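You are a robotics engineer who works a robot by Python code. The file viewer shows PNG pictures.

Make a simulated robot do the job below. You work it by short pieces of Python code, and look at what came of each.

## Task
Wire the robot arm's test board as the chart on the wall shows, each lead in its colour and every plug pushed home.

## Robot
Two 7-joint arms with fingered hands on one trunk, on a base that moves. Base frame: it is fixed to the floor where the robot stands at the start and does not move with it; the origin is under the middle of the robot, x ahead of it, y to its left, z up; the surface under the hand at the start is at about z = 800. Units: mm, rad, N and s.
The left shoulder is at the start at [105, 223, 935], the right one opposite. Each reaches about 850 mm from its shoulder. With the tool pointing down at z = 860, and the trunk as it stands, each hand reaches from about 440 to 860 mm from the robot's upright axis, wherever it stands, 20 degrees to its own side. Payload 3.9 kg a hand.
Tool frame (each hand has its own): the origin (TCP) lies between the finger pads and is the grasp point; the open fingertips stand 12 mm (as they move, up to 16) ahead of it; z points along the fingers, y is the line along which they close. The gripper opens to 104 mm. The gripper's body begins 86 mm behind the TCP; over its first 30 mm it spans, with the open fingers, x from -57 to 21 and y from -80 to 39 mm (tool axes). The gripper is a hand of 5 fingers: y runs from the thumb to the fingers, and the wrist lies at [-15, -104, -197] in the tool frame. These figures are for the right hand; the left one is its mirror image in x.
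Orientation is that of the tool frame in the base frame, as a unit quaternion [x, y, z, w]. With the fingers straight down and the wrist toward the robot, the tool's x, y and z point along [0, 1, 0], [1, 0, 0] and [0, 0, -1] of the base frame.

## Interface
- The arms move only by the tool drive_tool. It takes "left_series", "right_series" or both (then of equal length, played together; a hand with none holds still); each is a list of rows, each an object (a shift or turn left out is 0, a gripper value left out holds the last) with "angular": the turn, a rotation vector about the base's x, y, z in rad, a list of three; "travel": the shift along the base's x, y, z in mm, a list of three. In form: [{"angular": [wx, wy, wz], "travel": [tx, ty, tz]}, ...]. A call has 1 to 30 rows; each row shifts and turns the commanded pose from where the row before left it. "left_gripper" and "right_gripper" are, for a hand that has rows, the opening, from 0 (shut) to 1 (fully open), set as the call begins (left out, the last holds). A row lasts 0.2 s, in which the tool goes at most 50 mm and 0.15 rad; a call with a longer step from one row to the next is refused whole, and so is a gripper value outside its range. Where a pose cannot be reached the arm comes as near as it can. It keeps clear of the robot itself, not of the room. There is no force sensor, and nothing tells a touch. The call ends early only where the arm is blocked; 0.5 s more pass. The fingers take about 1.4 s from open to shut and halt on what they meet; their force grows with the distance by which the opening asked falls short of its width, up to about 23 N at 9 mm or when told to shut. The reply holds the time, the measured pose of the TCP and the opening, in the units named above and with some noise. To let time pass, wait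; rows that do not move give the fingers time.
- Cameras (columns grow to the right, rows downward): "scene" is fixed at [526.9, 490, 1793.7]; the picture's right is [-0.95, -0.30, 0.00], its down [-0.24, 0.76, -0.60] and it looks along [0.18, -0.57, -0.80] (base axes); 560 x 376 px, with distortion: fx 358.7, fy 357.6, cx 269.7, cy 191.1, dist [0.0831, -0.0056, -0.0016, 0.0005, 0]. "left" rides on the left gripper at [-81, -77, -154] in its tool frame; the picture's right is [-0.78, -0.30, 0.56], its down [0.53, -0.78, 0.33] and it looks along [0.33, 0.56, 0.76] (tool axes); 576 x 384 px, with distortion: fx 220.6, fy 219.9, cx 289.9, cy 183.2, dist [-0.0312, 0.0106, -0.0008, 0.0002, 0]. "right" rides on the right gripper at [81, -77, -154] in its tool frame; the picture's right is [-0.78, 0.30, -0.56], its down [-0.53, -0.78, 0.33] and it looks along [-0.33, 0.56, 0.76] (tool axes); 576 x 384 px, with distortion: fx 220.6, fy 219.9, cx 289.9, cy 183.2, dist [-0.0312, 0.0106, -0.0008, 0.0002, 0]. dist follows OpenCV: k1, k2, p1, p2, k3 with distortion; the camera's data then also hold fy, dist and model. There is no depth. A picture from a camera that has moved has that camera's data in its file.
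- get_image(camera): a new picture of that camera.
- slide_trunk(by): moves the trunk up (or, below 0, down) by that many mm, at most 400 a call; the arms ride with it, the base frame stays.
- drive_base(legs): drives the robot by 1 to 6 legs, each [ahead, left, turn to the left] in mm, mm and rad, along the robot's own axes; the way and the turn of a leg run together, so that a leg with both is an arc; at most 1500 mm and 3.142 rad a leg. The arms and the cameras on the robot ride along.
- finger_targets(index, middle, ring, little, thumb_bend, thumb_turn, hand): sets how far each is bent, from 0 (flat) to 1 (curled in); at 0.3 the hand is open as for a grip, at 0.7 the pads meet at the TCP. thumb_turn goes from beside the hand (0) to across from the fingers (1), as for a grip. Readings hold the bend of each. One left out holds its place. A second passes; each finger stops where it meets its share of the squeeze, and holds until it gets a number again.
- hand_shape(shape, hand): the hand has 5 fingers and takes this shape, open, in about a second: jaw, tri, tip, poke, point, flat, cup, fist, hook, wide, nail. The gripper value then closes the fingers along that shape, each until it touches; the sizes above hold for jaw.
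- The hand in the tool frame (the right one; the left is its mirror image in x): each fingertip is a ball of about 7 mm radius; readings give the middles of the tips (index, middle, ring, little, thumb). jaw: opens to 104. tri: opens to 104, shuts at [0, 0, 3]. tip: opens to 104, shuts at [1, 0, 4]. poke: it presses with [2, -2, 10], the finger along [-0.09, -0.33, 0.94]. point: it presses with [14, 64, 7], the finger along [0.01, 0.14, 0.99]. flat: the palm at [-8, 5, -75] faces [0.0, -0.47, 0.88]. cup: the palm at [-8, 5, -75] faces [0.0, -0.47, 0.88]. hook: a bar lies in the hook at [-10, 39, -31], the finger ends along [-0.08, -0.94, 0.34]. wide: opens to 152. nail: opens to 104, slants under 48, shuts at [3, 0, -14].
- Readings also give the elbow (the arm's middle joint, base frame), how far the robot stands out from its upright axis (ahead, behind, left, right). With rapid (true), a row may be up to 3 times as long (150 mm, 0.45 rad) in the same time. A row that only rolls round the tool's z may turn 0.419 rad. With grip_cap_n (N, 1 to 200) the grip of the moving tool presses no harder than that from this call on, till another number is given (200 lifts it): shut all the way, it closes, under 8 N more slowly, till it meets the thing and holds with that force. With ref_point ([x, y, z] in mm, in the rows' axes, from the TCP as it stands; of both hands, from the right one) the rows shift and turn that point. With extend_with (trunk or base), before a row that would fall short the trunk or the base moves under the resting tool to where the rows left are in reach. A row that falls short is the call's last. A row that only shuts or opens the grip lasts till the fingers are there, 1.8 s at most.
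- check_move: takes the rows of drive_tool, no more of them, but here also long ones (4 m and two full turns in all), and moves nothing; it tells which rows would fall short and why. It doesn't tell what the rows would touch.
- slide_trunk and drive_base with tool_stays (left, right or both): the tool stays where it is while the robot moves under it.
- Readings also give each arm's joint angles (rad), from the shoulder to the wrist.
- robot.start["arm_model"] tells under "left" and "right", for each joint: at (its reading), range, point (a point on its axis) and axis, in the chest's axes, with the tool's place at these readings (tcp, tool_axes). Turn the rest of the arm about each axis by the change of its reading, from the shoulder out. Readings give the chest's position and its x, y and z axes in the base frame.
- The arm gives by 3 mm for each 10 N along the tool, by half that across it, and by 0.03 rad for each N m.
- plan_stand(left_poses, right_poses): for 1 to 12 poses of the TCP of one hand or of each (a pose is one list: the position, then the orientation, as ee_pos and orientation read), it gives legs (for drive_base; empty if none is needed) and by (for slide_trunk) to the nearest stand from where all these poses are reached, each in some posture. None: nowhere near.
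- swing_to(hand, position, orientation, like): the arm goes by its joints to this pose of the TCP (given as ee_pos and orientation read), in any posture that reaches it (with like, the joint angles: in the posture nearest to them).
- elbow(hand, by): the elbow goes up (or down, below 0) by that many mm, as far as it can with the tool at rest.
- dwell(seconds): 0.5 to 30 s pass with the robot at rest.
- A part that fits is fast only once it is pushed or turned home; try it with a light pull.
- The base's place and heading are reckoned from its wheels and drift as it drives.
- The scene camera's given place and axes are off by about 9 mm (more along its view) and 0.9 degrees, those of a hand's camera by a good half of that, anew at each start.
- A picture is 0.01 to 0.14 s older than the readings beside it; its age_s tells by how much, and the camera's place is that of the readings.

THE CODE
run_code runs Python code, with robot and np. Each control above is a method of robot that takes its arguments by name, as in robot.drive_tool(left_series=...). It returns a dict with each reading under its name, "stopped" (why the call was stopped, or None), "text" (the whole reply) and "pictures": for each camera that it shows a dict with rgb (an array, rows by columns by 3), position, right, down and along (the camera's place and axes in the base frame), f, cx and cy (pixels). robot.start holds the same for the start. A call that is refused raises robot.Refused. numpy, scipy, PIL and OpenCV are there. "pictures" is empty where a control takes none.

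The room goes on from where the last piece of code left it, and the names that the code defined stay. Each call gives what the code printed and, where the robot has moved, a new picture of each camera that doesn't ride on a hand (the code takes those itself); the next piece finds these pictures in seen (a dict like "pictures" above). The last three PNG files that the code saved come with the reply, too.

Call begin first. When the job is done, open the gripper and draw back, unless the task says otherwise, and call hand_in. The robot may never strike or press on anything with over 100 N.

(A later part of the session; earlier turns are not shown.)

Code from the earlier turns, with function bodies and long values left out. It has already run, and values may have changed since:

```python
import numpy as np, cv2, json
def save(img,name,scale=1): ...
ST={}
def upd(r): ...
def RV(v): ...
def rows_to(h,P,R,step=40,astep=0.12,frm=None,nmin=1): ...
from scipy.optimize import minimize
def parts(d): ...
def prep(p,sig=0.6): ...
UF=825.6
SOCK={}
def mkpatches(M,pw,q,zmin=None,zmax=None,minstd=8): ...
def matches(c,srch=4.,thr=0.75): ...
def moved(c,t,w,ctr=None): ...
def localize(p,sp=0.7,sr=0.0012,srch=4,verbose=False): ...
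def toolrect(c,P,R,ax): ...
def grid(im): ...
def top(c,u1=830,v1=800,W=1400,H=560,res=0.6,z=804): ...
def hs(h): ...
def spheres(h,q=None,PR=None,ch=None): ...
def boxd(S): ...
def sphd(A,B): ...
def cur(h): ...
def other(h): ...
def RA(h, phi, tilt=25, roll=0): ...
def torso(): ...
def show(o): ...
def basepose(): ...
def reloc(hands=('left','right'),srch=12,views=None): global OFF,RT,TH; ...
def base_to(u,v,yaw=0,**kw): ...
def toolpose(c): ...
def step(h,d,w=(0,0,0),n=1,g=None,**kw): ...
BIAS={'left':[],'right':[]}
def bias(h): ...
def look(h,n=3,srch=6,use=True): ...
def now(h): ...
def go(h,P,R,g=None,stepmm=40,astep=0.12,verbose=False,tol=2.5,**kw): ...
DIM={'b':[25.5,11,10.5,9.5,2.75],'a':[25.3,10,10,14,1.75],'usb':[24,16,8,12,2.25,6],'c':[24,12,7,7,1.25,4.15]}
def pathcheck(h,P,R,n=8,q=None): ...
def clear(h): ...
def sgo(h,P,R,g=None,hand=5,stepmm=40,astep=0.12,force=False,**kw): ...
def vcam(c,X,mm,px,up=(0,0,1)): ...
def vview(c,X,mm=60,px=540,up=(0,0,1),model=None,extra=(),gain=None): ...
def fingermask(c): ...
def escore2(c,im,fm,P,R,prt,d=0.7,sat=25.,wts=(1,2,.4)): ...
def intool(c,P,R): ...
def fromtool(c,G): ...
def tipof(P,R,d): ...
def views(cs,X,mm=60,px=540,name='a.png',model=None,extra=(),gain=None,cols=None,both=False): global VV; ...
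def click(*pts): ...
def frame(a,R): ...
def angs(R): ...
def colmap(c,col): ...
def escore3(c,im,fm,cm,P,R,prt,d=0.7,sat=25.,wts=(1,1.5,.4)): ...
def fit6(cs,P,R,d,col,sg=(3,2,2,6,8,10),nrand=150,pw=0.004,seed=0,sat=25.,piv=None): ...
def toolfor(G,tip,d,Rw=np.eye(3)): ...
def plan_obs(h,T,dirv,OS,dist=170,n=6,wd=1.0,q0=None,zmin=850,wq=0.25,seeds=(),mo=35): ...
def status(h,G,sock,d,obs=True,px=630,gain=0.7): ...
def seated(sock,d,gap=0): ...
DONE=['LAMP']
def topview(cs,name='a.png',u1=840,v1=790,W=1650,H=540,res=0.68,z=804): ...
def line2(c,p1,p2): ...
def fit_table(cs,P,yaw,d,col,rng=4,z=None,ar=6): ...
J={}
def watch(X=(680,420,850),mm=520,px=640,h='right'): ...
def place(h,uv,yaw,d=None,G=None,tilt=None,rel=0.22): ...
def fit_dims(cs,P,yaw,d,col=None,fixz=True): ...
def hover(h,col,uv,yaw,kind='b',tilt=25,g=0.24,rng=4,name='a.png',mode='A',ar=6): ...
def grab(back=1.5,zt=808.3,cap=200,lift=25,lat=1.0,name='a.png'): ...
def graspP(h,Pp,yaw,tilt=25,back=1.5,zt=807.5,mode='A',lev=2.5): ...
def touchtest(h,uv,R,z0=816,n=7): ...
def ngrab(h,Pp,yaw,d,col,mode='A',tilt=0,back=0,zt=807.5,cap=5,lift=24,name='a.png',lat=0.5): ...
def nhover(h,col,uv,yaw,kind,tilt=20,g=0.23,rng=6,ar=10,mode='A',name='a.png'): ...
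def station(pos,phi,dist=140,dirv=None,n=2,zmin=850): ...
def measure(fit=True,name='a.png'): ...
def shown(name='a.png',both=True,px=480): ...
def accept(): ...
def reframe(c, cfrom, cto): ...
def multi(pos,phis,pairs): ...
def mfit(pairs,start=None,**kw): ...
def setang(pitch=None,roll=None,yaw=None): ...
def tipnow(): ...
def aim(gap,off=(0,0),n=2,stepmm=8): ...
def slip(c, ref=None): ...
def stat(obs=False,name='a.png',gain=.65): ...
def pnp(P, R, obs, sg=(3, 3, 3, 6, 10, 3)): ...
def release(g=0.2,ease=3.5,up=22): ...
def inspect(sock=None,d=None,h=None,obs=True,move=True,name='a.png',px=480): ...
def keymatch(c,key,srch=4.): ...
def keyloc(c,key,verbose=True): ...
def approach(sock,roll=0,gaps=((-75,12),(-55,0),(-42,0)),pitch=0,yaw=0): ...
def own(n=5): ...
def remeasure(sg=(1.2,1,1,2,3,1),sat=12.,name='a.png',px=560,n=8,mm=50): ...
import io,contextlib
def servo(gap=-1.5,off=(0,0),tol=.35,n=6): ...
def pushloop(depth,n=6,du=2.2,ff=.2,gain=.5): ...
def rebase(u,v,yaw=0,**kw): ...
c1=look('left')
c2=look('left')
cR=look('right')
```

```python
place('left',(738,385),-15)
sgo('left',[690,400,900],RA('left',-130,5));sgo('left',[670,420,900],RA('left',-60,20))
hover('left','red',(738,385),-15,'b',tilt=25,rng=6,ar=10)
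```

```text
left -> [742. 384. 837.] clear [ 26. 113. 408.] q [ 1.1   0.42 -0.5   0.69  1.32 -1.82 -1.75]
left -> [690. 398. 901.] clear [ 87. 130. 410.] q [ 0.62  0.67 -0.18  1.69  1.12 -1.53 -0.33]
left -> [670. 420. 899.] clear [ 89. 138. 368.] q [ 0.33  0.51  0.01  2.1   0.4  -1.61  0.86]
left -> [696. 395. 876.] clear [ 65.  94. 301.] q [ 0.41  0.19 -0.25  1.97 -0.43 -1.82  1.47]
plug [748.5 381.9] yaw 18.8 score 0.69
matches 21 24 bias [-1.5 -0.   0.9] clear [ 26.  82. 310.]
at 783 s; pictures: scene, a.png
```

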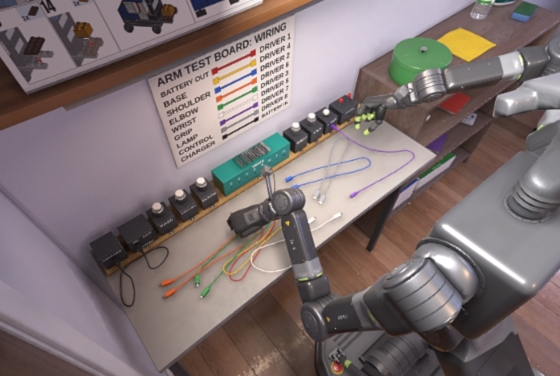

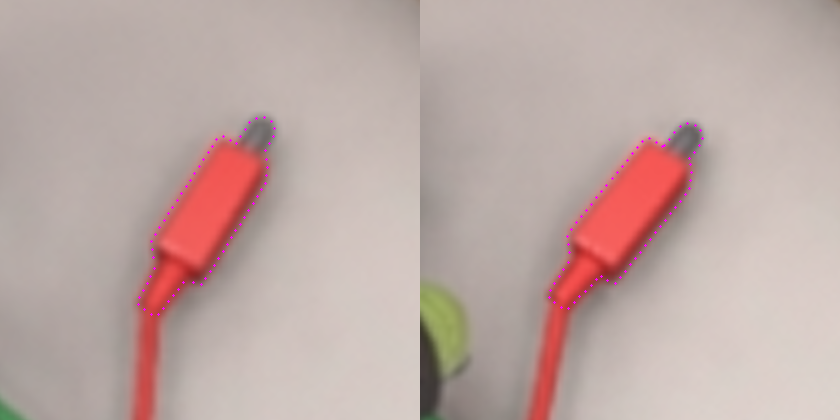

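```python
for y in(18.8,12,6):
    P,R=graspP('left',J['Pp'],y,25);pc=pathcheck('left',P+[0,0,5],R);print(y,pc['ik'],pc['q'],robot.check_move(left_series=rows_to('left',P+[0,0,5],R))['text'][:80])
```

```text
18.8 0.011680124405108606 [ 0.611 -0.174 -0.087  1.336 -0.929 -1.791  1.931] every row is in reach
left fingertips at the last pose, as now bent (base frame)
12 0.006109753866272119 [ 0.563 -0.135 -0.122  1.424 -0.868 -1.747  1.838] every row is in reach
left fingertips at the last pose, as now bent (base frame)
6 0.001312378281284166 [ 0.525 -0.095 -0.149  1.493 -0.802 -1.71   1.763] every row is in reach
left fingertips at the last pose, as now bent (base frame)
at 783 s; pictures: scene
```

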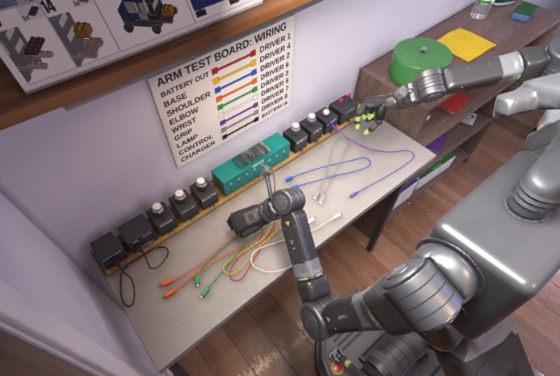

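```python
P,R=graspP('left',J['Pp'],J['yaw'],25);sgo('left',P+[-5,0,25],R)
grab(back=2.5,zt=809.3,name='b.png')
sgo('left',now('left')[0]+[-40,0,30],RA('left',-10,25),stepmm=15)
station((700,380,875),-85)
```

```text
left -> [740. 380. 835.] clear [ 25.  66. 236.] q [ 0.65 -0.03 -0.28  1.39 -0.72 -1.95  2.  ]
tips [[740.7, 400.5, 812.0], [752.8, 363.4, 811.1]]
width 8.0 [-0.2, 10.6, 3.6] [-1.2, -10.8, 3.4]
left -> [704. 380. 868.] clear [ 58.  87. 286.] q [ 0.46  0.16 -0.28  1.88 -0.44 -1.87  1.59]
left -> [699. 385. 884.] clear [ 73. 135. 384.] q [ 0.38  0.64 -0.1   1.87  0.83 -1.28  0.53]
cost 0.2 D 141 env 30 oth 56 q [ 1.36 -0.02 -1.71  1.19 -0.12 -0.49  0.61] P [809. 319. 928.] cam [631. 253. 915.] uv [210.  61.]
right -> [809. 318. 929.] clear [ 34. 183.  57.] q [ 1.54 -0.06 -1.99  1.2  -0.2  -0.53  1.01]
matches 28 16 width 5.5
fit6 d [ 0.3 -0.5 -0.2 -1.6  0.1  3.3] scores [0.447 0.447 0.446]
tip [701.5  359.66 874.34] [-86.6  -0.    3.1]
at 806 s; pictures: scene, b.png, a.png
```

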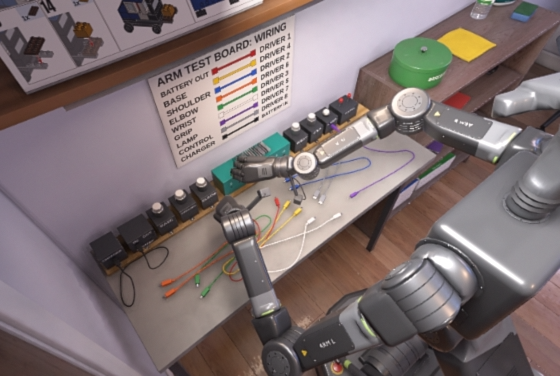

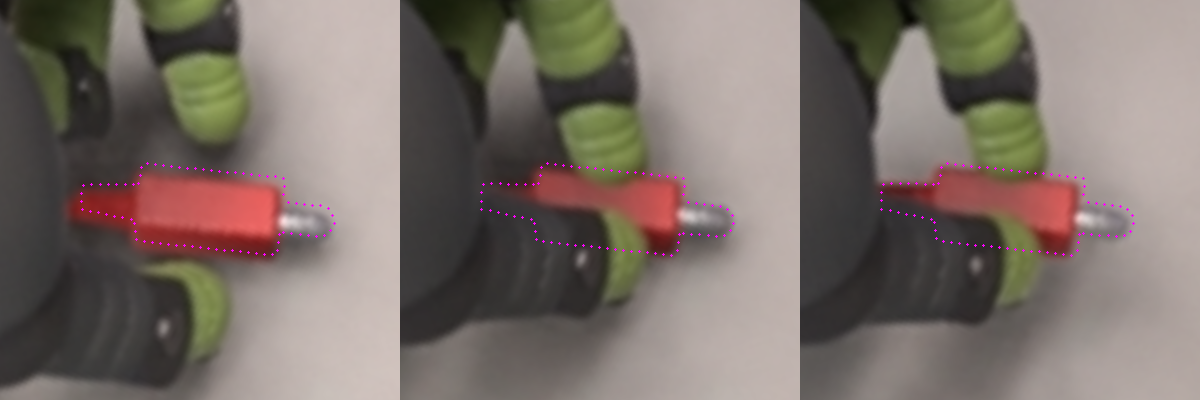

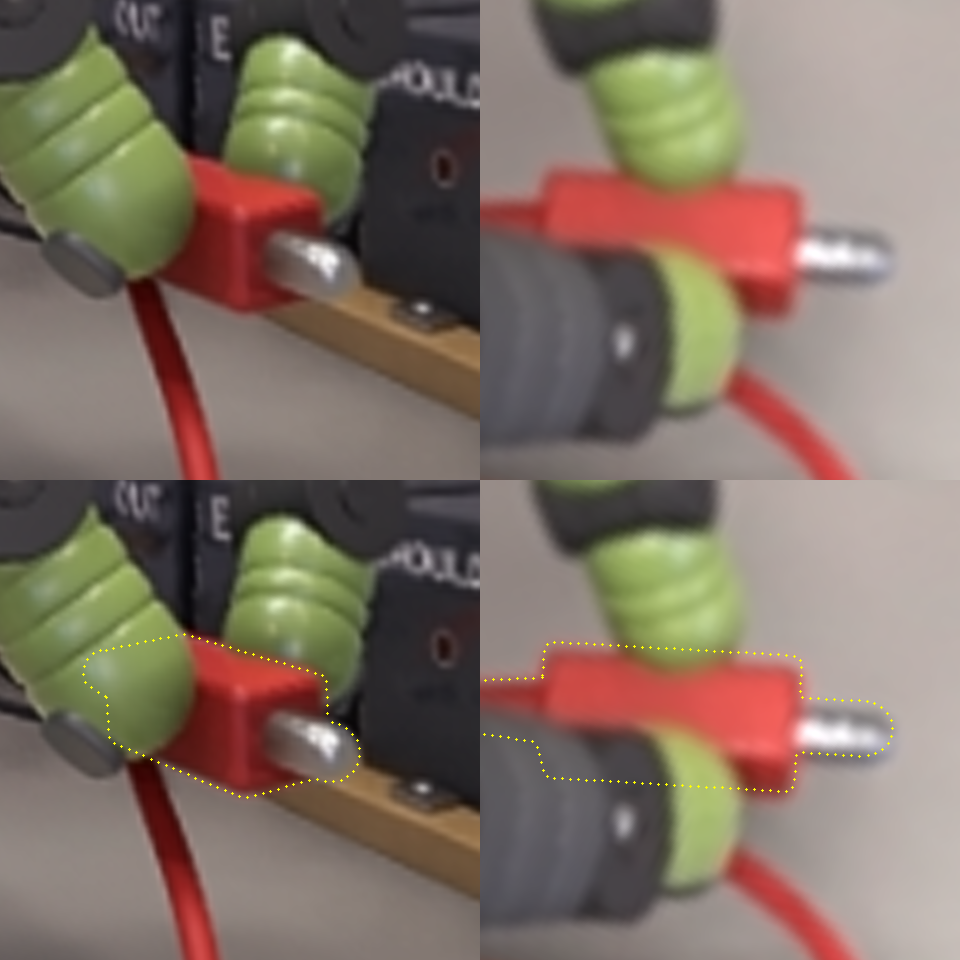

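```python
DIM['b']=[25.3,10.2,10.2,9.5,2.75];J['d']=DIM['b']
def ownfit(c,P,R,sg=(1.5,.8,2),pin=True):
    d=J['d'];prt=parts(d);fm=fingermask(c);cm=colmap(c,J['col']);im=prep(c);v=c['position']-P;v/=np.linalg.norm(v)
    a=R[:,0]-v*(R[:,0]@v);a/=np.linalg.norm(a);b=np.cross(v,a);sg=np.array(sg)
    def ps(x): y=x*sg;return P+R[:,0]*y[0]+b*y[1],RV(v*np.radians(y[2]))@R
    f=lambda x:-escore3(c,im,fm,cm,*ps(x),prt,wts=(1,1.5 if pin else 0,.4),sat=18.)+.004*x@x
    x=min([np.array([i,j,0.]) for i in np.arange(-2,1.1,.5) for j in(-1,0,1)],key=f)
    o=minimize(f,x,method='Nelder-Mead',options=dict(initial_simplex=np.r_[[x],x+np.eye(3)*.4],xatol=.02,fatol=1e-4));J['of']=(o.x*sg).round(2);return ps(o.x)
def finish_measure(roll=None):
    J['Pf'],J['Rf']=fit6([J['cO'],J['cH']],J['Pf'],J['Rf'],J['d'],J['col'],sg=(1,1,1,3,3,4),nrand=40)
    J['Pf'],J['Rf']=ownfit(J['cH'],J['Pf'],J['Rf']);print('ownfit',J['of'],angs(J['Rf']));accept()
def ownmeasure(show_=True,pin=True,name='a.png'):
    with contextlib.redirect_stdout(io.StringIO()): c=own(5)
    P,R=ownfit(c,*fromtool(c,J['G']),pin=pin);J.update(cH=c,Pf=P,Rf=R);s=SOCK[J['sock']];t=tipof(P,R,J['d'])-s
    tp=c['tips'][[0,4]]@c['Rt'].T+c['Pt']
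    print('tip',t.round(2),angs(R),'moved',J['of'],'key',c.get('kshift',np.zeros(0)).round(1),'nm',c['nm'],'tips u',(tp[:,0]-UF).round(1),'w',ST[J['h']+'_width'])
    if show_: views([c],s+[-14,0,0],mm=64,px=520,model=(P,R,J['d'],(255,255,0) if J['col'] not in('white','yellow','grey') else (255,0,255)),extra=[s],gain=.7,name=name)
    return t
def line_up(gap=-2.5,tol=.45):
    h=J['h'];aim(-8,n=1)
    for i in range(5):
        upd(robot.dwell(seconds=.5));t=ownmeasure();accept();e=np.array([gap,0,0])-t
        if np.abs(e[1:]).max()<tol and abs(e[0])<1.2: return
        step(h,e*[1,.85,.85],n=max(1,int(np.linalg.norm(e)/1.5)))
    ownmeasure();accept()
finish_measure()
def park(h):
    o=1 if h=='left' else -1;b=basepose()
    p,R=now(h);sgo(h,[min(p[0],740),p[1]+o*60,max(p[2],960)],R);sgo(h,[670,b[1]+o*190,980],RA(h,-o*90,28))
park('right')
approach('OUT');line_up()
```

```text
fit6 d [ 0.1  0.3 -0.2 -0.6 -0.3  3.2] scores [0.453 0.453 0.453]
ownfit [-0.01 -0.1   0.55] [-86.8  -0.5   6.4]
right -> [740. 258. 961.] clear [101. 209.  84.] q [ 1.62  0.19 -1.96  1.7  -0.13 -0.76  0.89]
right -> [670. -68. 980.] clear [163. 226. 400.] q [ 1.73  1.16 -1.74  2.04  1.25 -0.75  1.2 ]
left -> [724. 635. 866.] clear [ 55. 112. 482.] q [ 0.52  0.51  0.08  1.55 -0.1  -1.62  1.52]
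gap -75 matches 17 bias [-2.  -0.6  0.8]
gap -55 matches 17 bias [-2.  -0.1  0.8]
gap -42 matches 12 bias [-2.4 -0.5  1.2]
tip [-8.  -0.2  1.8]
tip [-9.    0.12  1.16] [ 1.4 -0.8  0. ] moved [-0.44 -0.13  1.98] key [-0.4 -0.3 -0.6] nm 0 tips u [-33.1 -31.9] w 8.5
tip [-1.59  0.37  0.7 ] [ 2.2 -0.9  0. ] moved [0.   0.1  0.68] key [ 0.  -0.4  0.5] nm 0 tips u [-25.7 -24.4] w 8.5
tip [-1.77  0.31 -0.55] [ 2.3 -0.9  0.1] moved [0.01 0.05 0.1 ] key [-0.   0.3 -0.2] nm 0 tips u [-25.9 -24.6] w 8.5
tip [-2.48 -0.57 -0.02] [ 1.8 -0.7  0.1] moved [ 0.04 -0.14 -0.49] key [-0.   0.2 -0.2] nm 0 tips u [-26.6 -25.3] w 8.5
tip [-2.33  0.25 -0.1 ] [ 2.3 -0.9  0.1] moved [0.08 0.02 0.52] key [-0.   0.2 -0.2] nm 0 tips u [-26.6 -24.4] w 8.2
at 827 s; pictures: scene, a.png
```

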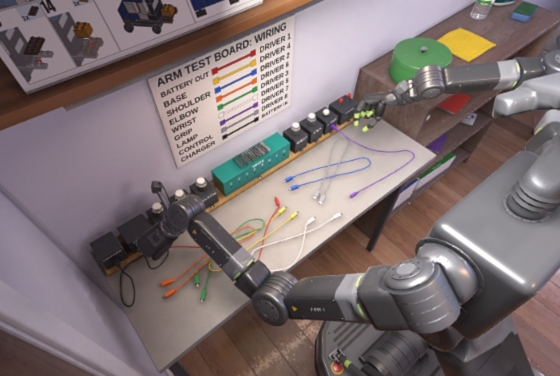

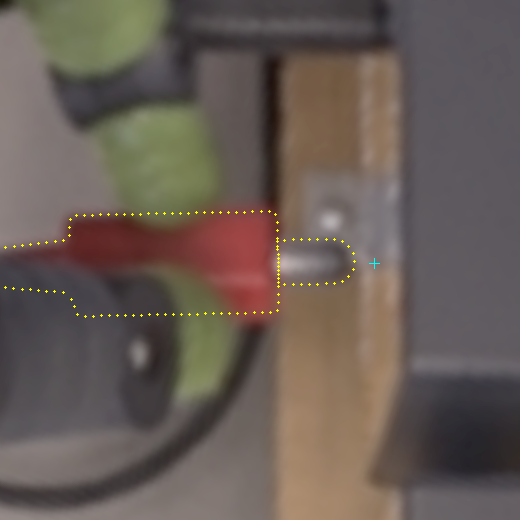

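```python
import inspect as _insp
print([k for k in J], J['h'],J['d'],J['sock'])
print(tipnow())
r_=ownmeasure()
print(r_)
```

```text
['h', 'col', 'd', 'Pp', 'yaw', 'tilt', 'cs', 'mode', 'G', 'cO', 'cH', 'Pf', 'Rf', 'of', 'ref', 'sock', 'Rw', 'key'] left [25.3, 10.2, 10.2, 9.5, 2.75] OUT
[823.317 633.92  846.354]
tip [-2.1   0.72  0.08] [ 3.2 -1.2  0.1] moved [0.2  0.07 0.99] key [ 0.   0.1 -0. ] nm 0 tips u [-26.5 -24.4] w 8.2
[-2.103  0.721  0.078]
at 828 s; pictures: a.png
```

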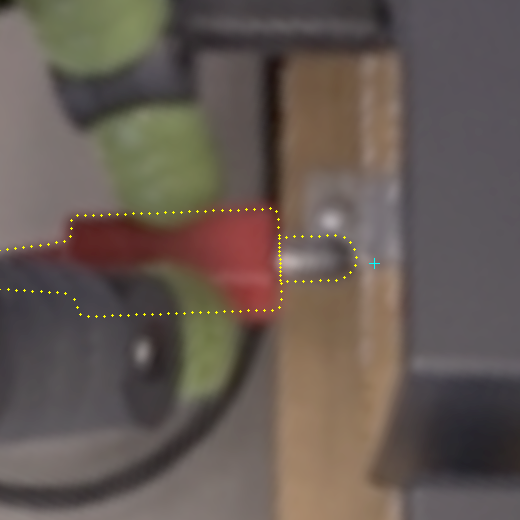

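```python
accept()
def push(dus,lat=(-.2,-.2),pin=False):
    h=J['h'];sg=1 if h=='left' else -1
    for du in dus:
        step(h,[du,sg*lat[0],lat[1]],n=3);upd(robot.dwell(seconds=.5));t=ownmeasure(pin=pin);accept()
    return t
step('left',[0,-.4,0]);upd(robot.dwell(seconds=.5));ownmeasure();accept()
push([2,2.2,2.2])
```

```text
tip [-2.05  0.7   0.03] [ 3.5 -1.3  0.1] moved [ 0.02 -0.08  0.33] key [ 0.   0.1 -0.1] nm 0 tips u [-26.5 -24.4] w 8.2
tip [-1.02  0.01 -0.31] [ 3.4 -1.2  0.1] moved [ 0.08  0.01 -0.17] key [ 0.  -0.5 -0. ] nm 0 tips u [-25.5 -23.4] w 8.2
tip [ 1.02 -0.79 -0.87] [ 3.1 -1.1  0.1] moved [-0.13 -0.46 -0.31] key [0.  0.7 0.7] nm 0 tips u [-23.4 -21.3] w 8.2
tip [ 2.8  -0.61 -0.99] [ 3.  -1.1  0.1] moved [-0.43  0.81 -0.22] key [-0.   0.3  0.3] nm 0 tips u [-20.  -19.4] w 7.1
at 833 s; pictures: scene, a.png
```

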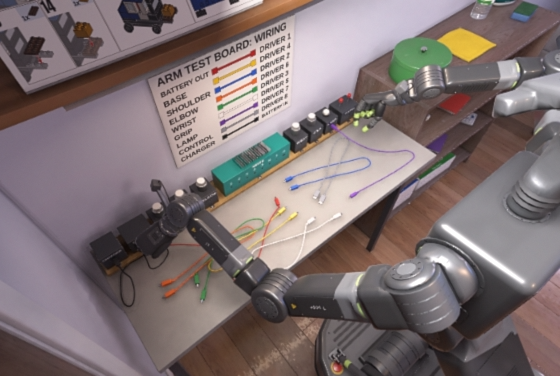

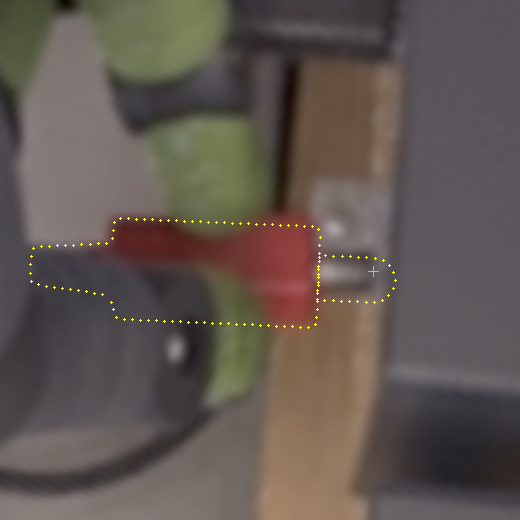

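```python
push([2.2,2.2],lat=(.1,.1))
```

```text
tip [ 3.17  0.36 -0.2 ] [ 2.8 -1.   0. ] moved [-0.7   0.26 -0.19] key [-0.   0.  -0.3] nm 0 tips u [-19.7 -19.5] w 7.3
tip [4.21 0.7  0.11] [ 2.6 -0.8  0.1] moved [-0.5   0.17 -0.23] key [-0.   0.1 -0.6] nm 0 tips u [-18.2 -18.4] w 6.9
at 836 s; pictures: scene, a.png
```

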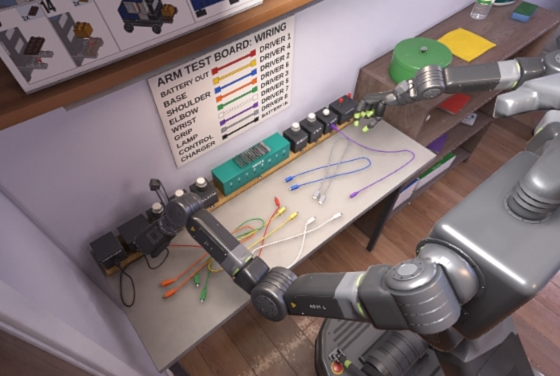

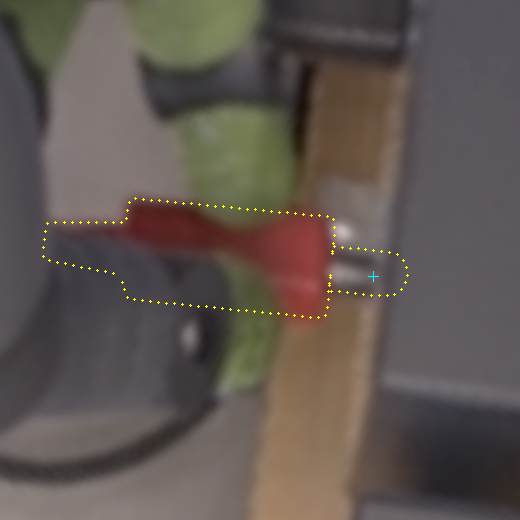

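```python
push([2.2,2.2],lat=(-.25,-.25))
```

```text
tip [4.52 0.6  0.14] [ 2.4 -0.8  0. ] moved [-0.23  0.04 -0.28] key [-0.   0.2 -0.8] nm 0 tips u [-17.7 -17.8] w 6.9
tip [6.08 0.51 0.05] [ 1.5 -0.4  0. ] moved [-0.29  0.14 -0.89] key [0.  0.5 0.2] nm 0 tips u [-15.8 -16. ] w 7.4
at 838 s; pictures: scene, a.png
```

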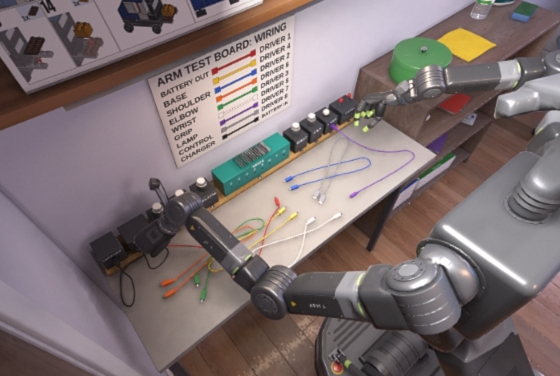

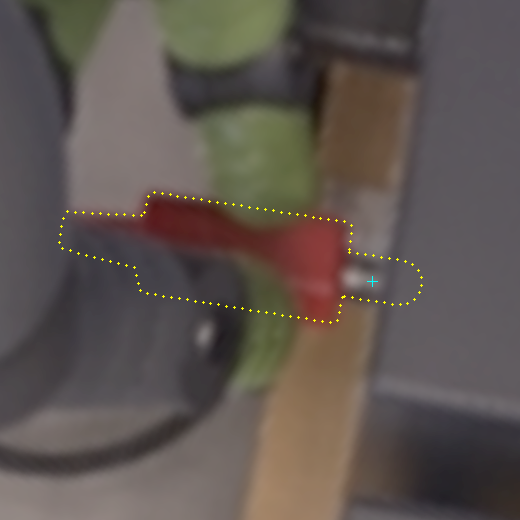

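```python
push([2.2,2.2],lat=(-.3,-.25))
```

```text
tip [ 9.89  0.51 -0.75] [ 2.2 -0.7  0.1] moved [ 0.73 -0.1   0.67] key [-0.  -1.2 -0.4] nm 0 tips u [-12.7 -12.9] w 7.4
tip [ 9.77  0.57 -0.66] [ 2.3 -0.5  0.1] moved [-0.5   0.13 -0.1 ] key [-0.   0.1  0.1] nm 0 tips u [-12.4 -12.5] w 7.4
at 841 s; pictures: scene, a.png
```

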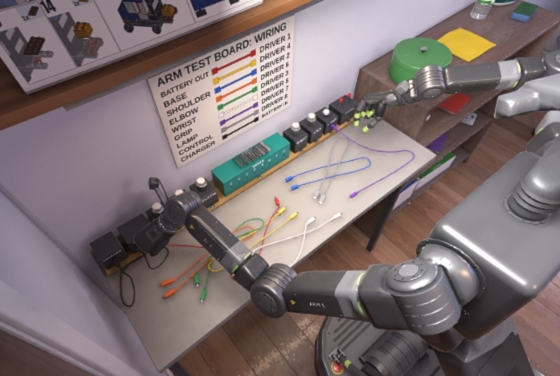

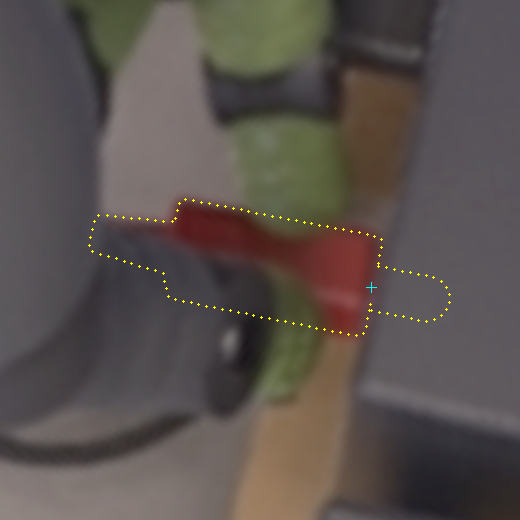

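```python
step('left',[-2.5,.6,.6],n=2)
release(g=.19,ease=3.5)
cs=inspect(obs=False);print(clear('left'))
```

```text
[0]
[ 36. 113. 478.]
at 847 s; pictures: scene, a.png
```

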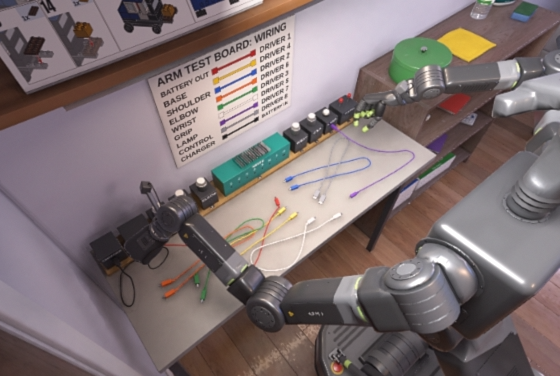

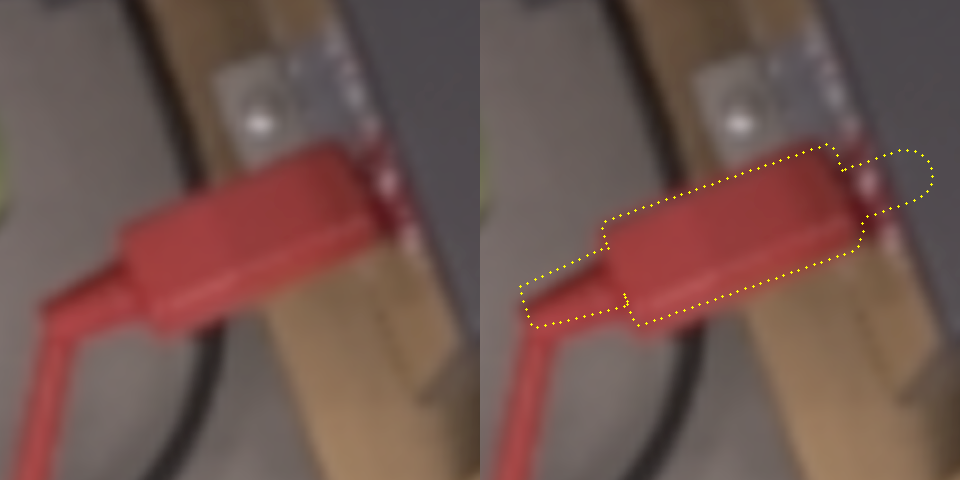

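```python
DONE.append('OUT')
print(basepose(),now('left')[0])
p,R=now('left');sgo('left',[720,600,960],R);c0=look('left')
sgo('left',[660,400,980],RA('left',-60,28));c1=look('left');c2=look('right');print(c0['nm'],c1['nm'],c2['nm'])
topview([c0,c1,c2]);
```

```text
[186.627 123.104  -0.304] [782.292 660.968 889.551]
left -> [719. 600. 961.] clear [122. 107. 481.] q [ 0.69  0.5   0.04  1.7  -0.11 -1.9   1.44]
left -> [660. 400. 980.] clear [171. 116. 378.] q [ 0.46  0.48  0.08  2.2   0.51 -1.79  0.93]
16 64 67
at 853 s; pictures: scene, a.png
```

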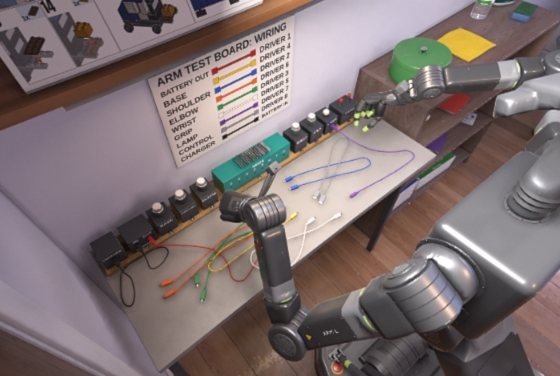

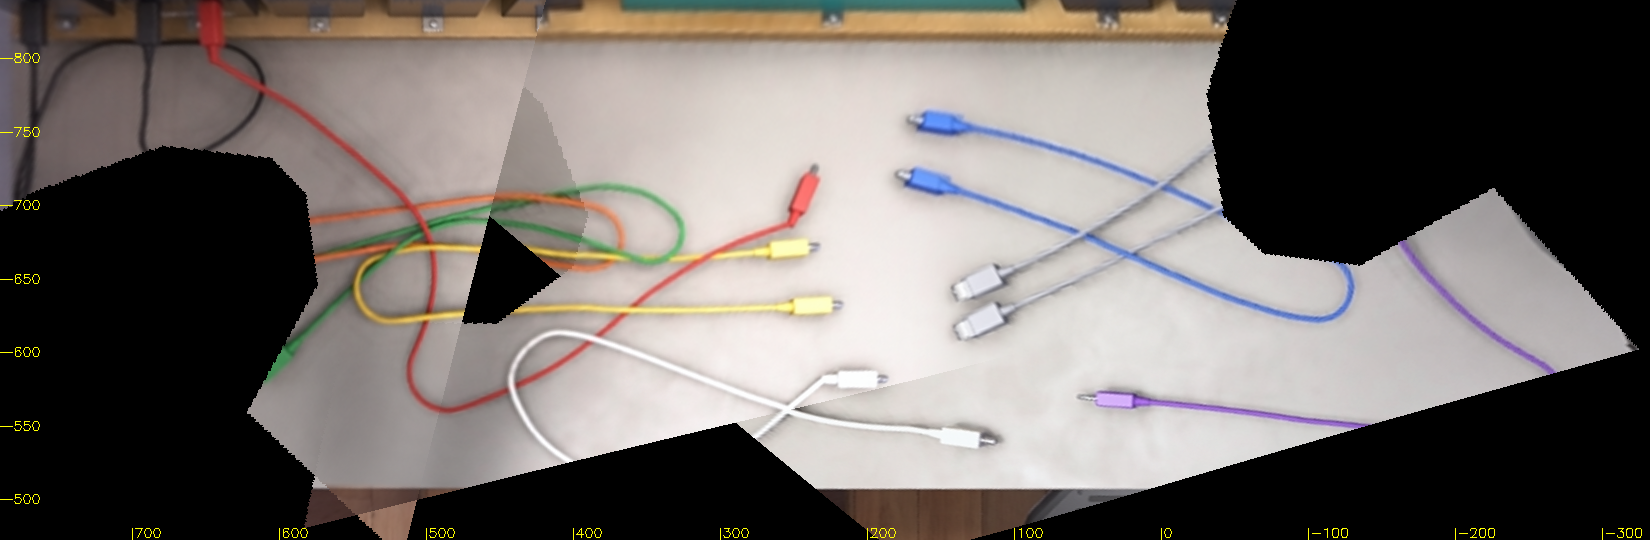

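```python
rebase(187,60)
hover('left','red',(709.4,242.6),-21,rng=5)
```

```text
reloc [71, 53] shift [-0.416  0.272] mrad -0.8 med 0.06
base [186.932  59.241  -0.405]
clear [170. 115. 378.] [163. 213. 378.]
left -> [670. 258. 874.] clear [ 64. 102. 264.] q [ 0.38  0.16 -0.44  2.06 -0.46 -1.9   1.54]
plug [707.8 244.9] yaw -21.8 score 0.63
matches 30 32 bias [-0.5  0.1  1.4] clear [ 27.  91. 264.]
at 859 s; pictures: scene, a.png
```

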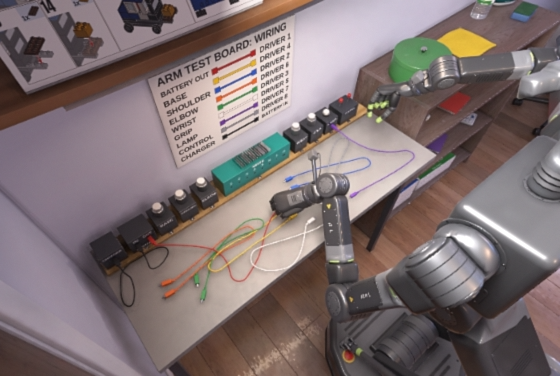

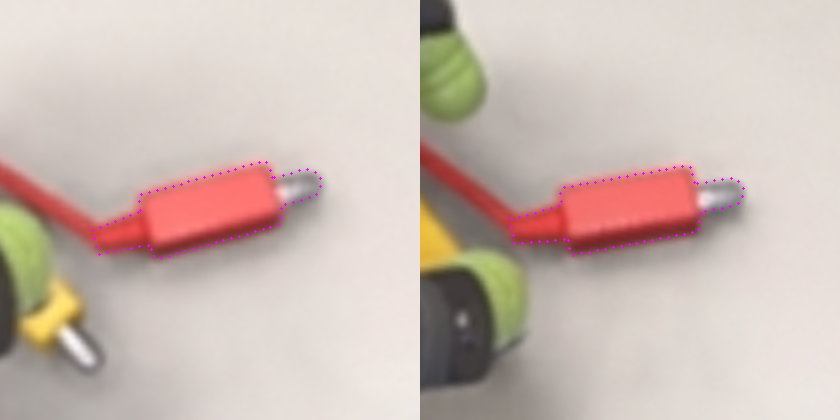

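```python
grab(back=2.5,zt=809.3)
```

```text
tips [[712.9, 264.8, 811.8], [698.2, 227.4, 811.9]]
width 5.9 [-2.6, 7.4, 4.0] [-1.6, -13.4, 1.9]
at 864 s; pictures: scene, a.png
```

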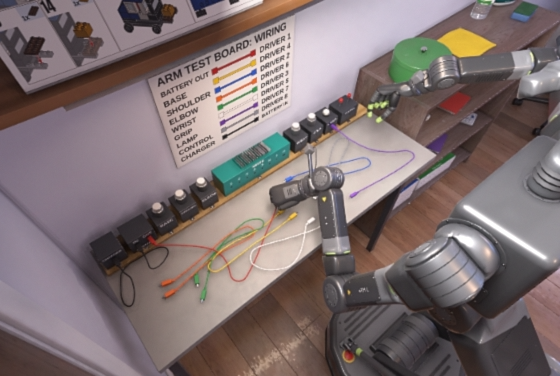

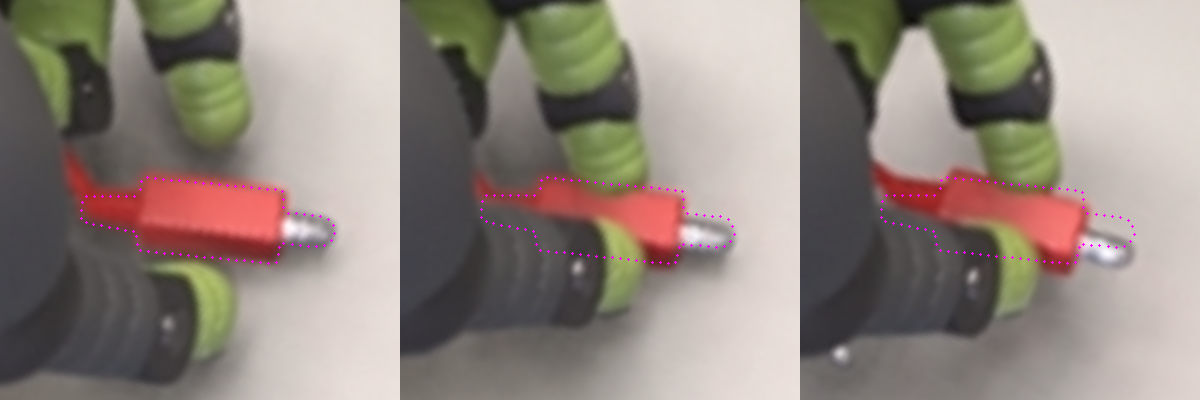

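```python
station((700,300,875),-85)
```

```text
left -> [701. 305. 883.] clear [ 73. 144. 385.] q [ 0.41  0.72 -0.23  1.89  0.83 -1.2   0.64]
cost 0.2 D 142 env 30 oth 37 q [ 1.36 -0.04 -1.82  0.95  0.49  0.04  0.57] P [785. 271. 866.] cam [630. 172. 915.] uv [240. 140.]
right -> [787. 272. 866.] clear [ 29. 142.  38.] q [ 1.36 -0.02 -1.79  0.97  0.14  0.03  0.9 ]
matches 35 18 width 5.3
fit6 d [-0.2  0.2 -0.3 -2.  -0.4  2.9] scores [0.481 0.48  0.473]
tip [701.74 279.19 873.81] [-86.8  -0.6   2.9]
at 874 s; pictures: scene, a.png
```

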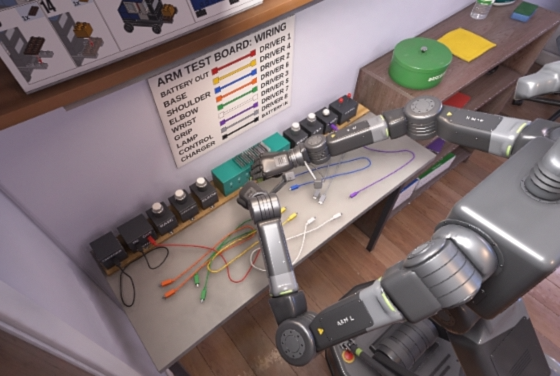

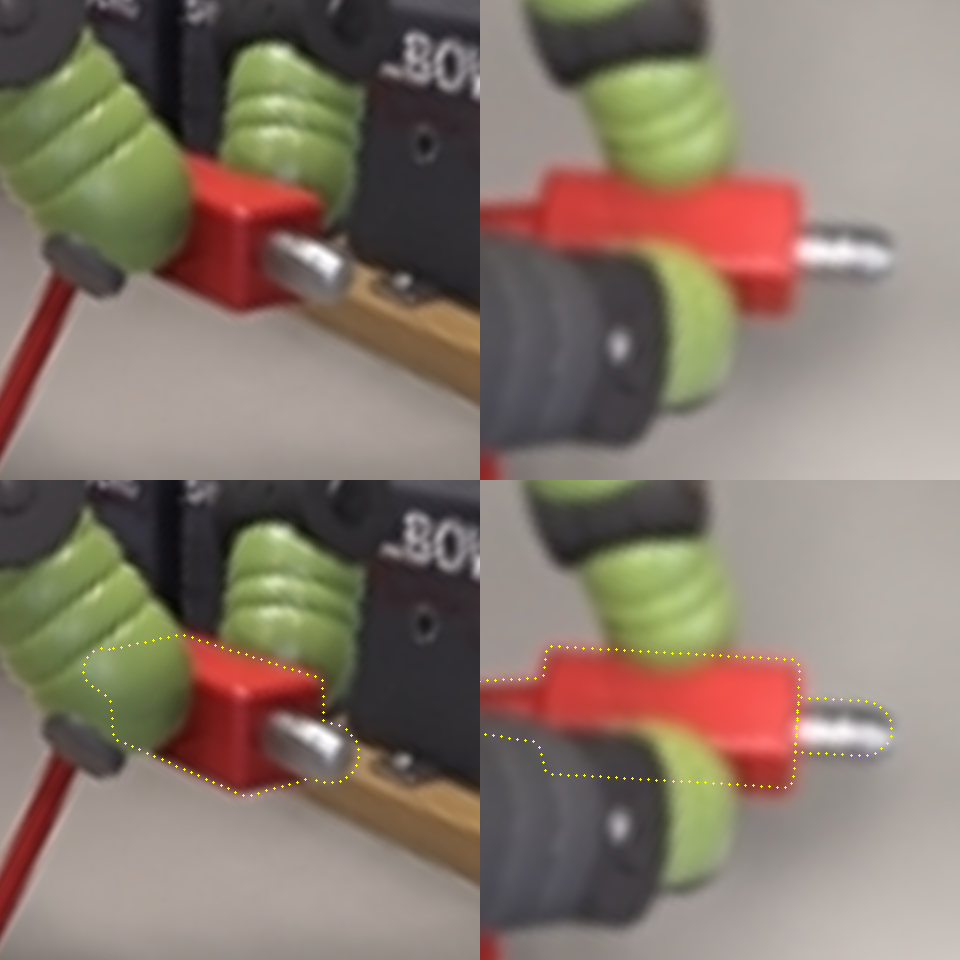

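```python
finish_measure()
def obs_for(sock,dist=150,dirv=None,n=3,go_=True,mo=35):
    h=J['h'];o=other(h);sg=1 if h=='right' else -1
    OS=[]
    for gp in (-60,10):
        P,R=toolfor(J['G'],SOCK[sock]+[gp,0,0],J['d']);pc=pathcheck(h,P,R);OS.append(spheres(h,pc['q']))
    print('holder',{k:np.round(v,2) for k,v in pc.items()})
    ob=plan_obs(o,SOCK[sock]+[-10,0,0],dirv or [-.42,.88*sg,.22],np.concatenate(OS),dist=dist,n=n,seeds=[[0.95,0.25,-0.93,0.99,-0.02,0.4,0.09],[0.47,0.56,-0.63,1.73,0.8,-0.38,-0.37]],zmin=850,wq=.2,mo=mo)
    for x in ob[:2]: show(x)
    return ob[0]
ob=obs_for('D1');print(pathcheck('right',ob['P'],ob['R']))
```

```text
fit6 d [-0.   0.  -0.  -0.1 -0.  -0. ] scores [0.482 0.482 0.482]
ownfit [0.18 0.1  0.51] [-86.4  -0.8   2.9]
holder {'ik': np.float64(0.0), 'hand': np.float64(7.03), 'arm': np.float64(69.89), 'oth': np.float64(-21.18), 'q': array([ 0.76,  0.09, -0.28,  1.32, -0.47, -1.73,  1.79])}
cost 3.9 D 215 env 28 oth 33 q [ 0.96 -0.11 -0.86  0.74  0.09  0.36 -0.21] P [891. 205. 957.] cam [723. 150. 886.] uv [59. 60.]
cost 4.8 D 225 env 29 oth 34 q [ 1.01 -0.01 -1.07  0.9   0.95  0.21 -0.84] P [889. 194. 956.] cam [712. 148. 901.] uv [58. 58.]
{'ik': np.float64(0.010034726965313325), 'hand': np.float64(-8.13656320915834), 'arm': np.float64(92.30909666935577), 'oth': np.float64(52.4628636893829), 'q': array([ 0.924, -0.148, -0.712,  0.741, -0.217,  0.36 , -0.04 ])}
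at 874 s; pictures: none, as the robot has not moved
```

```python
def unstation(o):
    sg=1 if o=='left' else -1;b=basepose();p,R=now(o)
    sgo(o,[min(p[0],760),p[1]+sg*110,p[2]+60],R);sgo(o,[670,b[1]+sg*190,980],RA(o,-sg*90,28))
unstation('right')
approach('D1');line_up()
```

```text
right -> [759. 163. 927.] clear [ 66. 191. 134.] q [ 1.52  0.37 -1.83  1.48  0.19 -0.07  0.91]
right -> [ 670. -130.  980.] clear [164. 218. 384.] q [ 1.89  1.14 -1.96  2.05  1.24 -0.67  1.24]
left -> [725. 340. 867.] clear [ 57.  75. 305.] q [ 0.58  0.22 -0.35  1.73 -0.4  -1.95  1.79]
gap -75 matches 5 bias None
gap -55 matches 13 bias [-0.6 -0.8  1. ]
gap -42 matches 11 bias [-1.  -0.3  0.5]
tip [-8.  -0.5 -0.4]
tip [-7.86 -1.61 -1.16] [-0.7 -0.1  0.1] moved [ 0.36 -1.08 -0.85] key [ 0.   0.3 -0.2] nm 0 tips u [-31.7 -32.3] w 3.9
tip [-2.76  0.56  0.37] [-0.4 -0.2  0.1] moved [0.14 0.11 0.26] key [ 0.  -0.1 -0.5] nm 0 tips u [-26.8 -27.4] w 3.9
tip [-1.04 -0.18  0.02] [-0.2 -0.2  0.2] moved [-0.09 -0.06  0.25] key [0.  0.8 0. ] nm 0 tips u [-24.9 -25.6] w 3.9
tip [-2.12  0.14  0.07] [-0.1 -0.4  0.2] moved [0.12 0.06 0.11] key [ 0.   0.9 -0.2] nm 0 tips u [-26.2 -26.8] w 3.9
at 893 s; pictures: scene, a.png
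```

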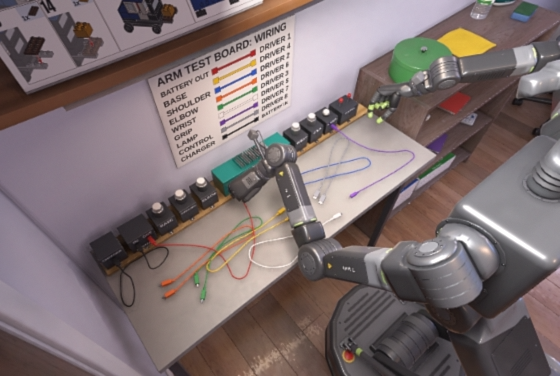

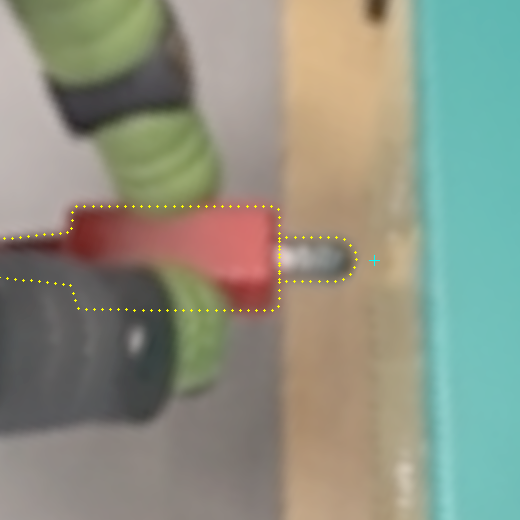

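```python
print(ST['left_fingertips'])
step('left',[-50,0,10],n=5)
station((700,300,875),-85);print(ST['left_fingertips'])
```

```text
[[-0.9, 7.8, 4.6], [8.2, -1.9, -58.7], [24.6, -3.2, -65.6], [36.8, -5.4, -69.9], [-0.3, -13.1, 3.4]]
left -> [703. 305. 885.] clear [ 74. 139. 379.] q [ 0.45  0.68 -0.22  1.87  0.8  -1.29  0.66]
cost 0.2 D 141 env 30 oth 40 q [ 1.38  0.01 -1.72  1.21 -0.03 -0.41  0.47] P [803. 255. 924.] cam [631. 173. 915.] uv [223.  83.]
right -> [801. 254. 923.] clear [ 31. 182.  41.] q [ 1.55 -0.03 -2.01  1.23 -0.23 -0.46  1.  ]
matches 31 17 width 4.0
fit6 d [-0.1  1.  -0.2  0.7  0.4  2.1] scores [0.469 0.469 0.468]
tip [704.6  278.93 875.16] [-84.2   0.4   2. ]
[[-0.8, 7.4, 3.6], [8.2, -1.9, -58.7], [24.6, -3.2, -65.6], [36.8, -5.4, -69.9], [-2.1, -12.4, 2.7]]
at 906 s; pictures: scene, a.png
```

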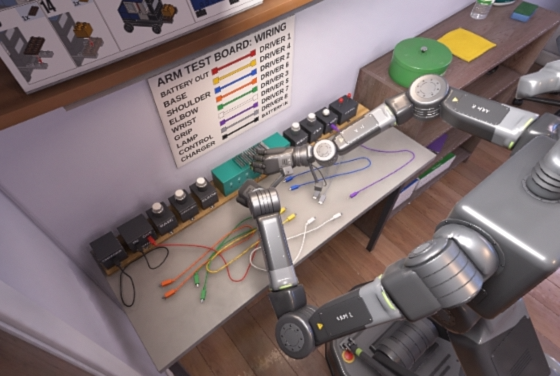

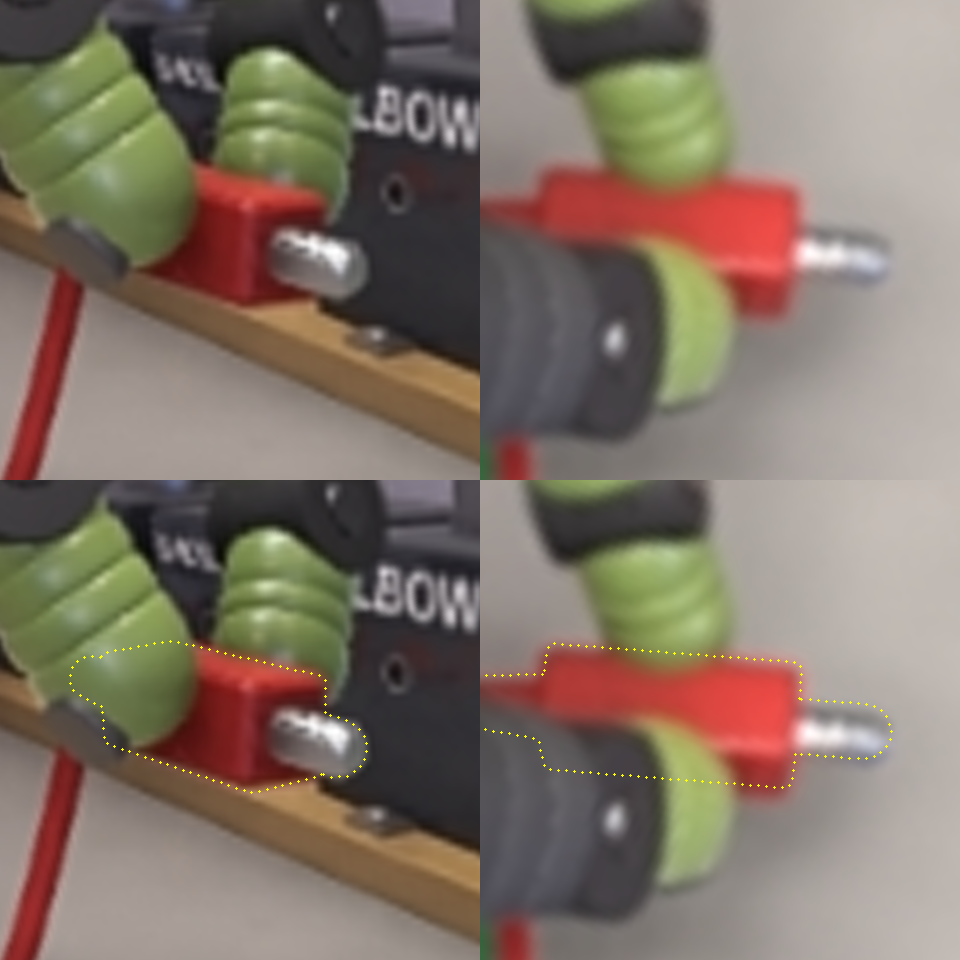

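```python
finish_measure();unstation('right')
approach('D1');line_up()
push([2,2.2,2.2],lat=(0,0))
```

```text
fit6 d [-0.   0.  -0.  -0.  -0.1  0.1] scores [0.47 0.47 0.47]
ownfit [-0.01 -0.06  1.04] [-83.3  -0.    2.1]
right -> [760. 145. 983.] clear [103. 193. 108.] q [ 1.75  0.33 -2.04  1.74 -0.17 -0.55  0.95]
right -> [ 671. -130.  980.] clear [164. 219. 380.] q [ 2.    1.12 -2.08  2.05  1.25 -0.62  1.26]
left -> [723. 341. 867.] clear [ 56.  77. 314.] q [ 0.57  0.24 -0.35  1.76 -0.34 -1.95  1.79]
gap -75 matches 5 bias None
gap -55 matches 15 bias [-1.   0.2  0.9]
gap -42 matches 11 bias [-0.6  0.8  0.4]
tip [-8.5  0.9  0.1]
tip [-7.51 -0.15 -0.35] [-2.   0.6 -0.1] moved [ 1.01 -0.17 -2.14] key [0.  0.2 0.3] nm 0 tips u [-30.6 -32.4] w 6.7
tip [-1.33 -0.23 -0.14] [-1.3  0.2 -0.1] moved [ 0.65 -0.08  0.83] key [0.  0.  0.6] nm 0 tips u [-25.  -25.2] w 6.4
tip [ 1.82 -0.12  0.19] [-1.   0.1  0.1] moved [-0.11  0.09  0.26] key [ 0.  -0.  -0.4] nm 0 tips u [-22. -22.] w 6.3
tip [ 3.03  0.93 -0.07] [-1.3  0.2  0.1] moved [-0.36  0.23 -0.28] key [ 0.   0.1 -0. ] nm 0 tips u [-20.4 -20.4] w 6.3
tip [4.71 0.15 1.4 ] [ 1.1 -0.8  0. ] moved [-0.42 -0.14  2.73] key [ 0.  -0.8  0. ] nm 0 tips u [-19.4 -17. ] w 3.9
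at 927 s; pictures: scene, a.png
```

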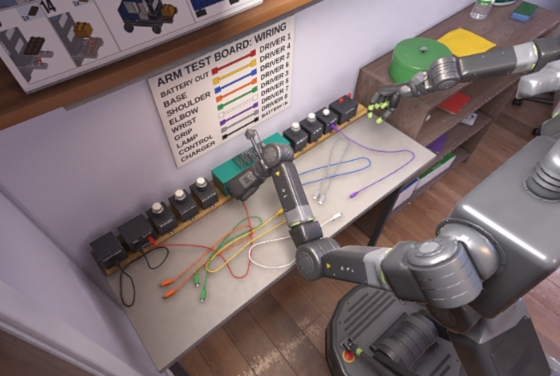

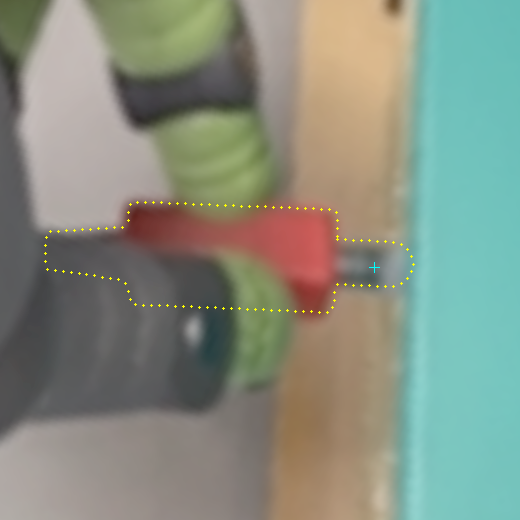

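```python
def pushhome(t0,nmax=7,du=2.2,lat=(-.25,-.25),extra=1):
    h=J['h'];sg=1 if h=='left' else -1;D=J['d'][3];cmd=t0;hist=[];ex=0
    for i in range(nmax):
        step(h,[du,sg*lat[0],lat[1]],n=3);cmd+=du;upd(robot.dwell(seconds=.5));t=ownmeasure(pin=False);accept();hist.append(t[0])
        if t[0]>D-.6:
            ex+=1
            if ex>extra: break
        if cmd-t[0]>11 or abs(angs(J['Rf'])[:2]).max()>8: print('stop: lag',cmd-t[0]);break
    J['lag']=cmd-t[0];print('lag %.1f'%J['lag']);return t
pushhome(5.1,nmax=5)
```

```text
tip [3.76 0.87 1.29] [ 0.5 -0.5  0.1] moved [-1.    0.01 -0.91] key [ 0.  -0.4 -0.1] nm 0 tips u [-19.3 -19.7] w 3.2
tip [4.96 0.68 1.24] [ 0.3 -0.2  0. ] moved [-0.42  0.   -0.34] key [0.  0.2 0.3] nm 0 tips u [-17.7 -18.1] w 3.2
tip [6.44 0.4  1.21] [-1.4  0.3 -0. ] moved [-0.73  0.08 -1.82] key [0.  0.2 0.5] nm 0 tips u [-15.5 -16.3] w 3.2
tip [7.25 0.31 0.67] [-2.   0.7 -0.1] moved [-0.36 -0.01 -0.75] key [ 0.  -0.1 -0.3] nm 0 tips u [-14.4 -15. ] w 3.2
tip [ 9.29  0.75 -0.68] [-1.5  0.5  0.1] moved [ 0.12 -0.16  0.63] key [ 0.   0.3 -0.3] nm 0 tips u [-12.4 -13.1] w 3.1
lag 6.8
at 934 s; pictures: scene, a.png
```

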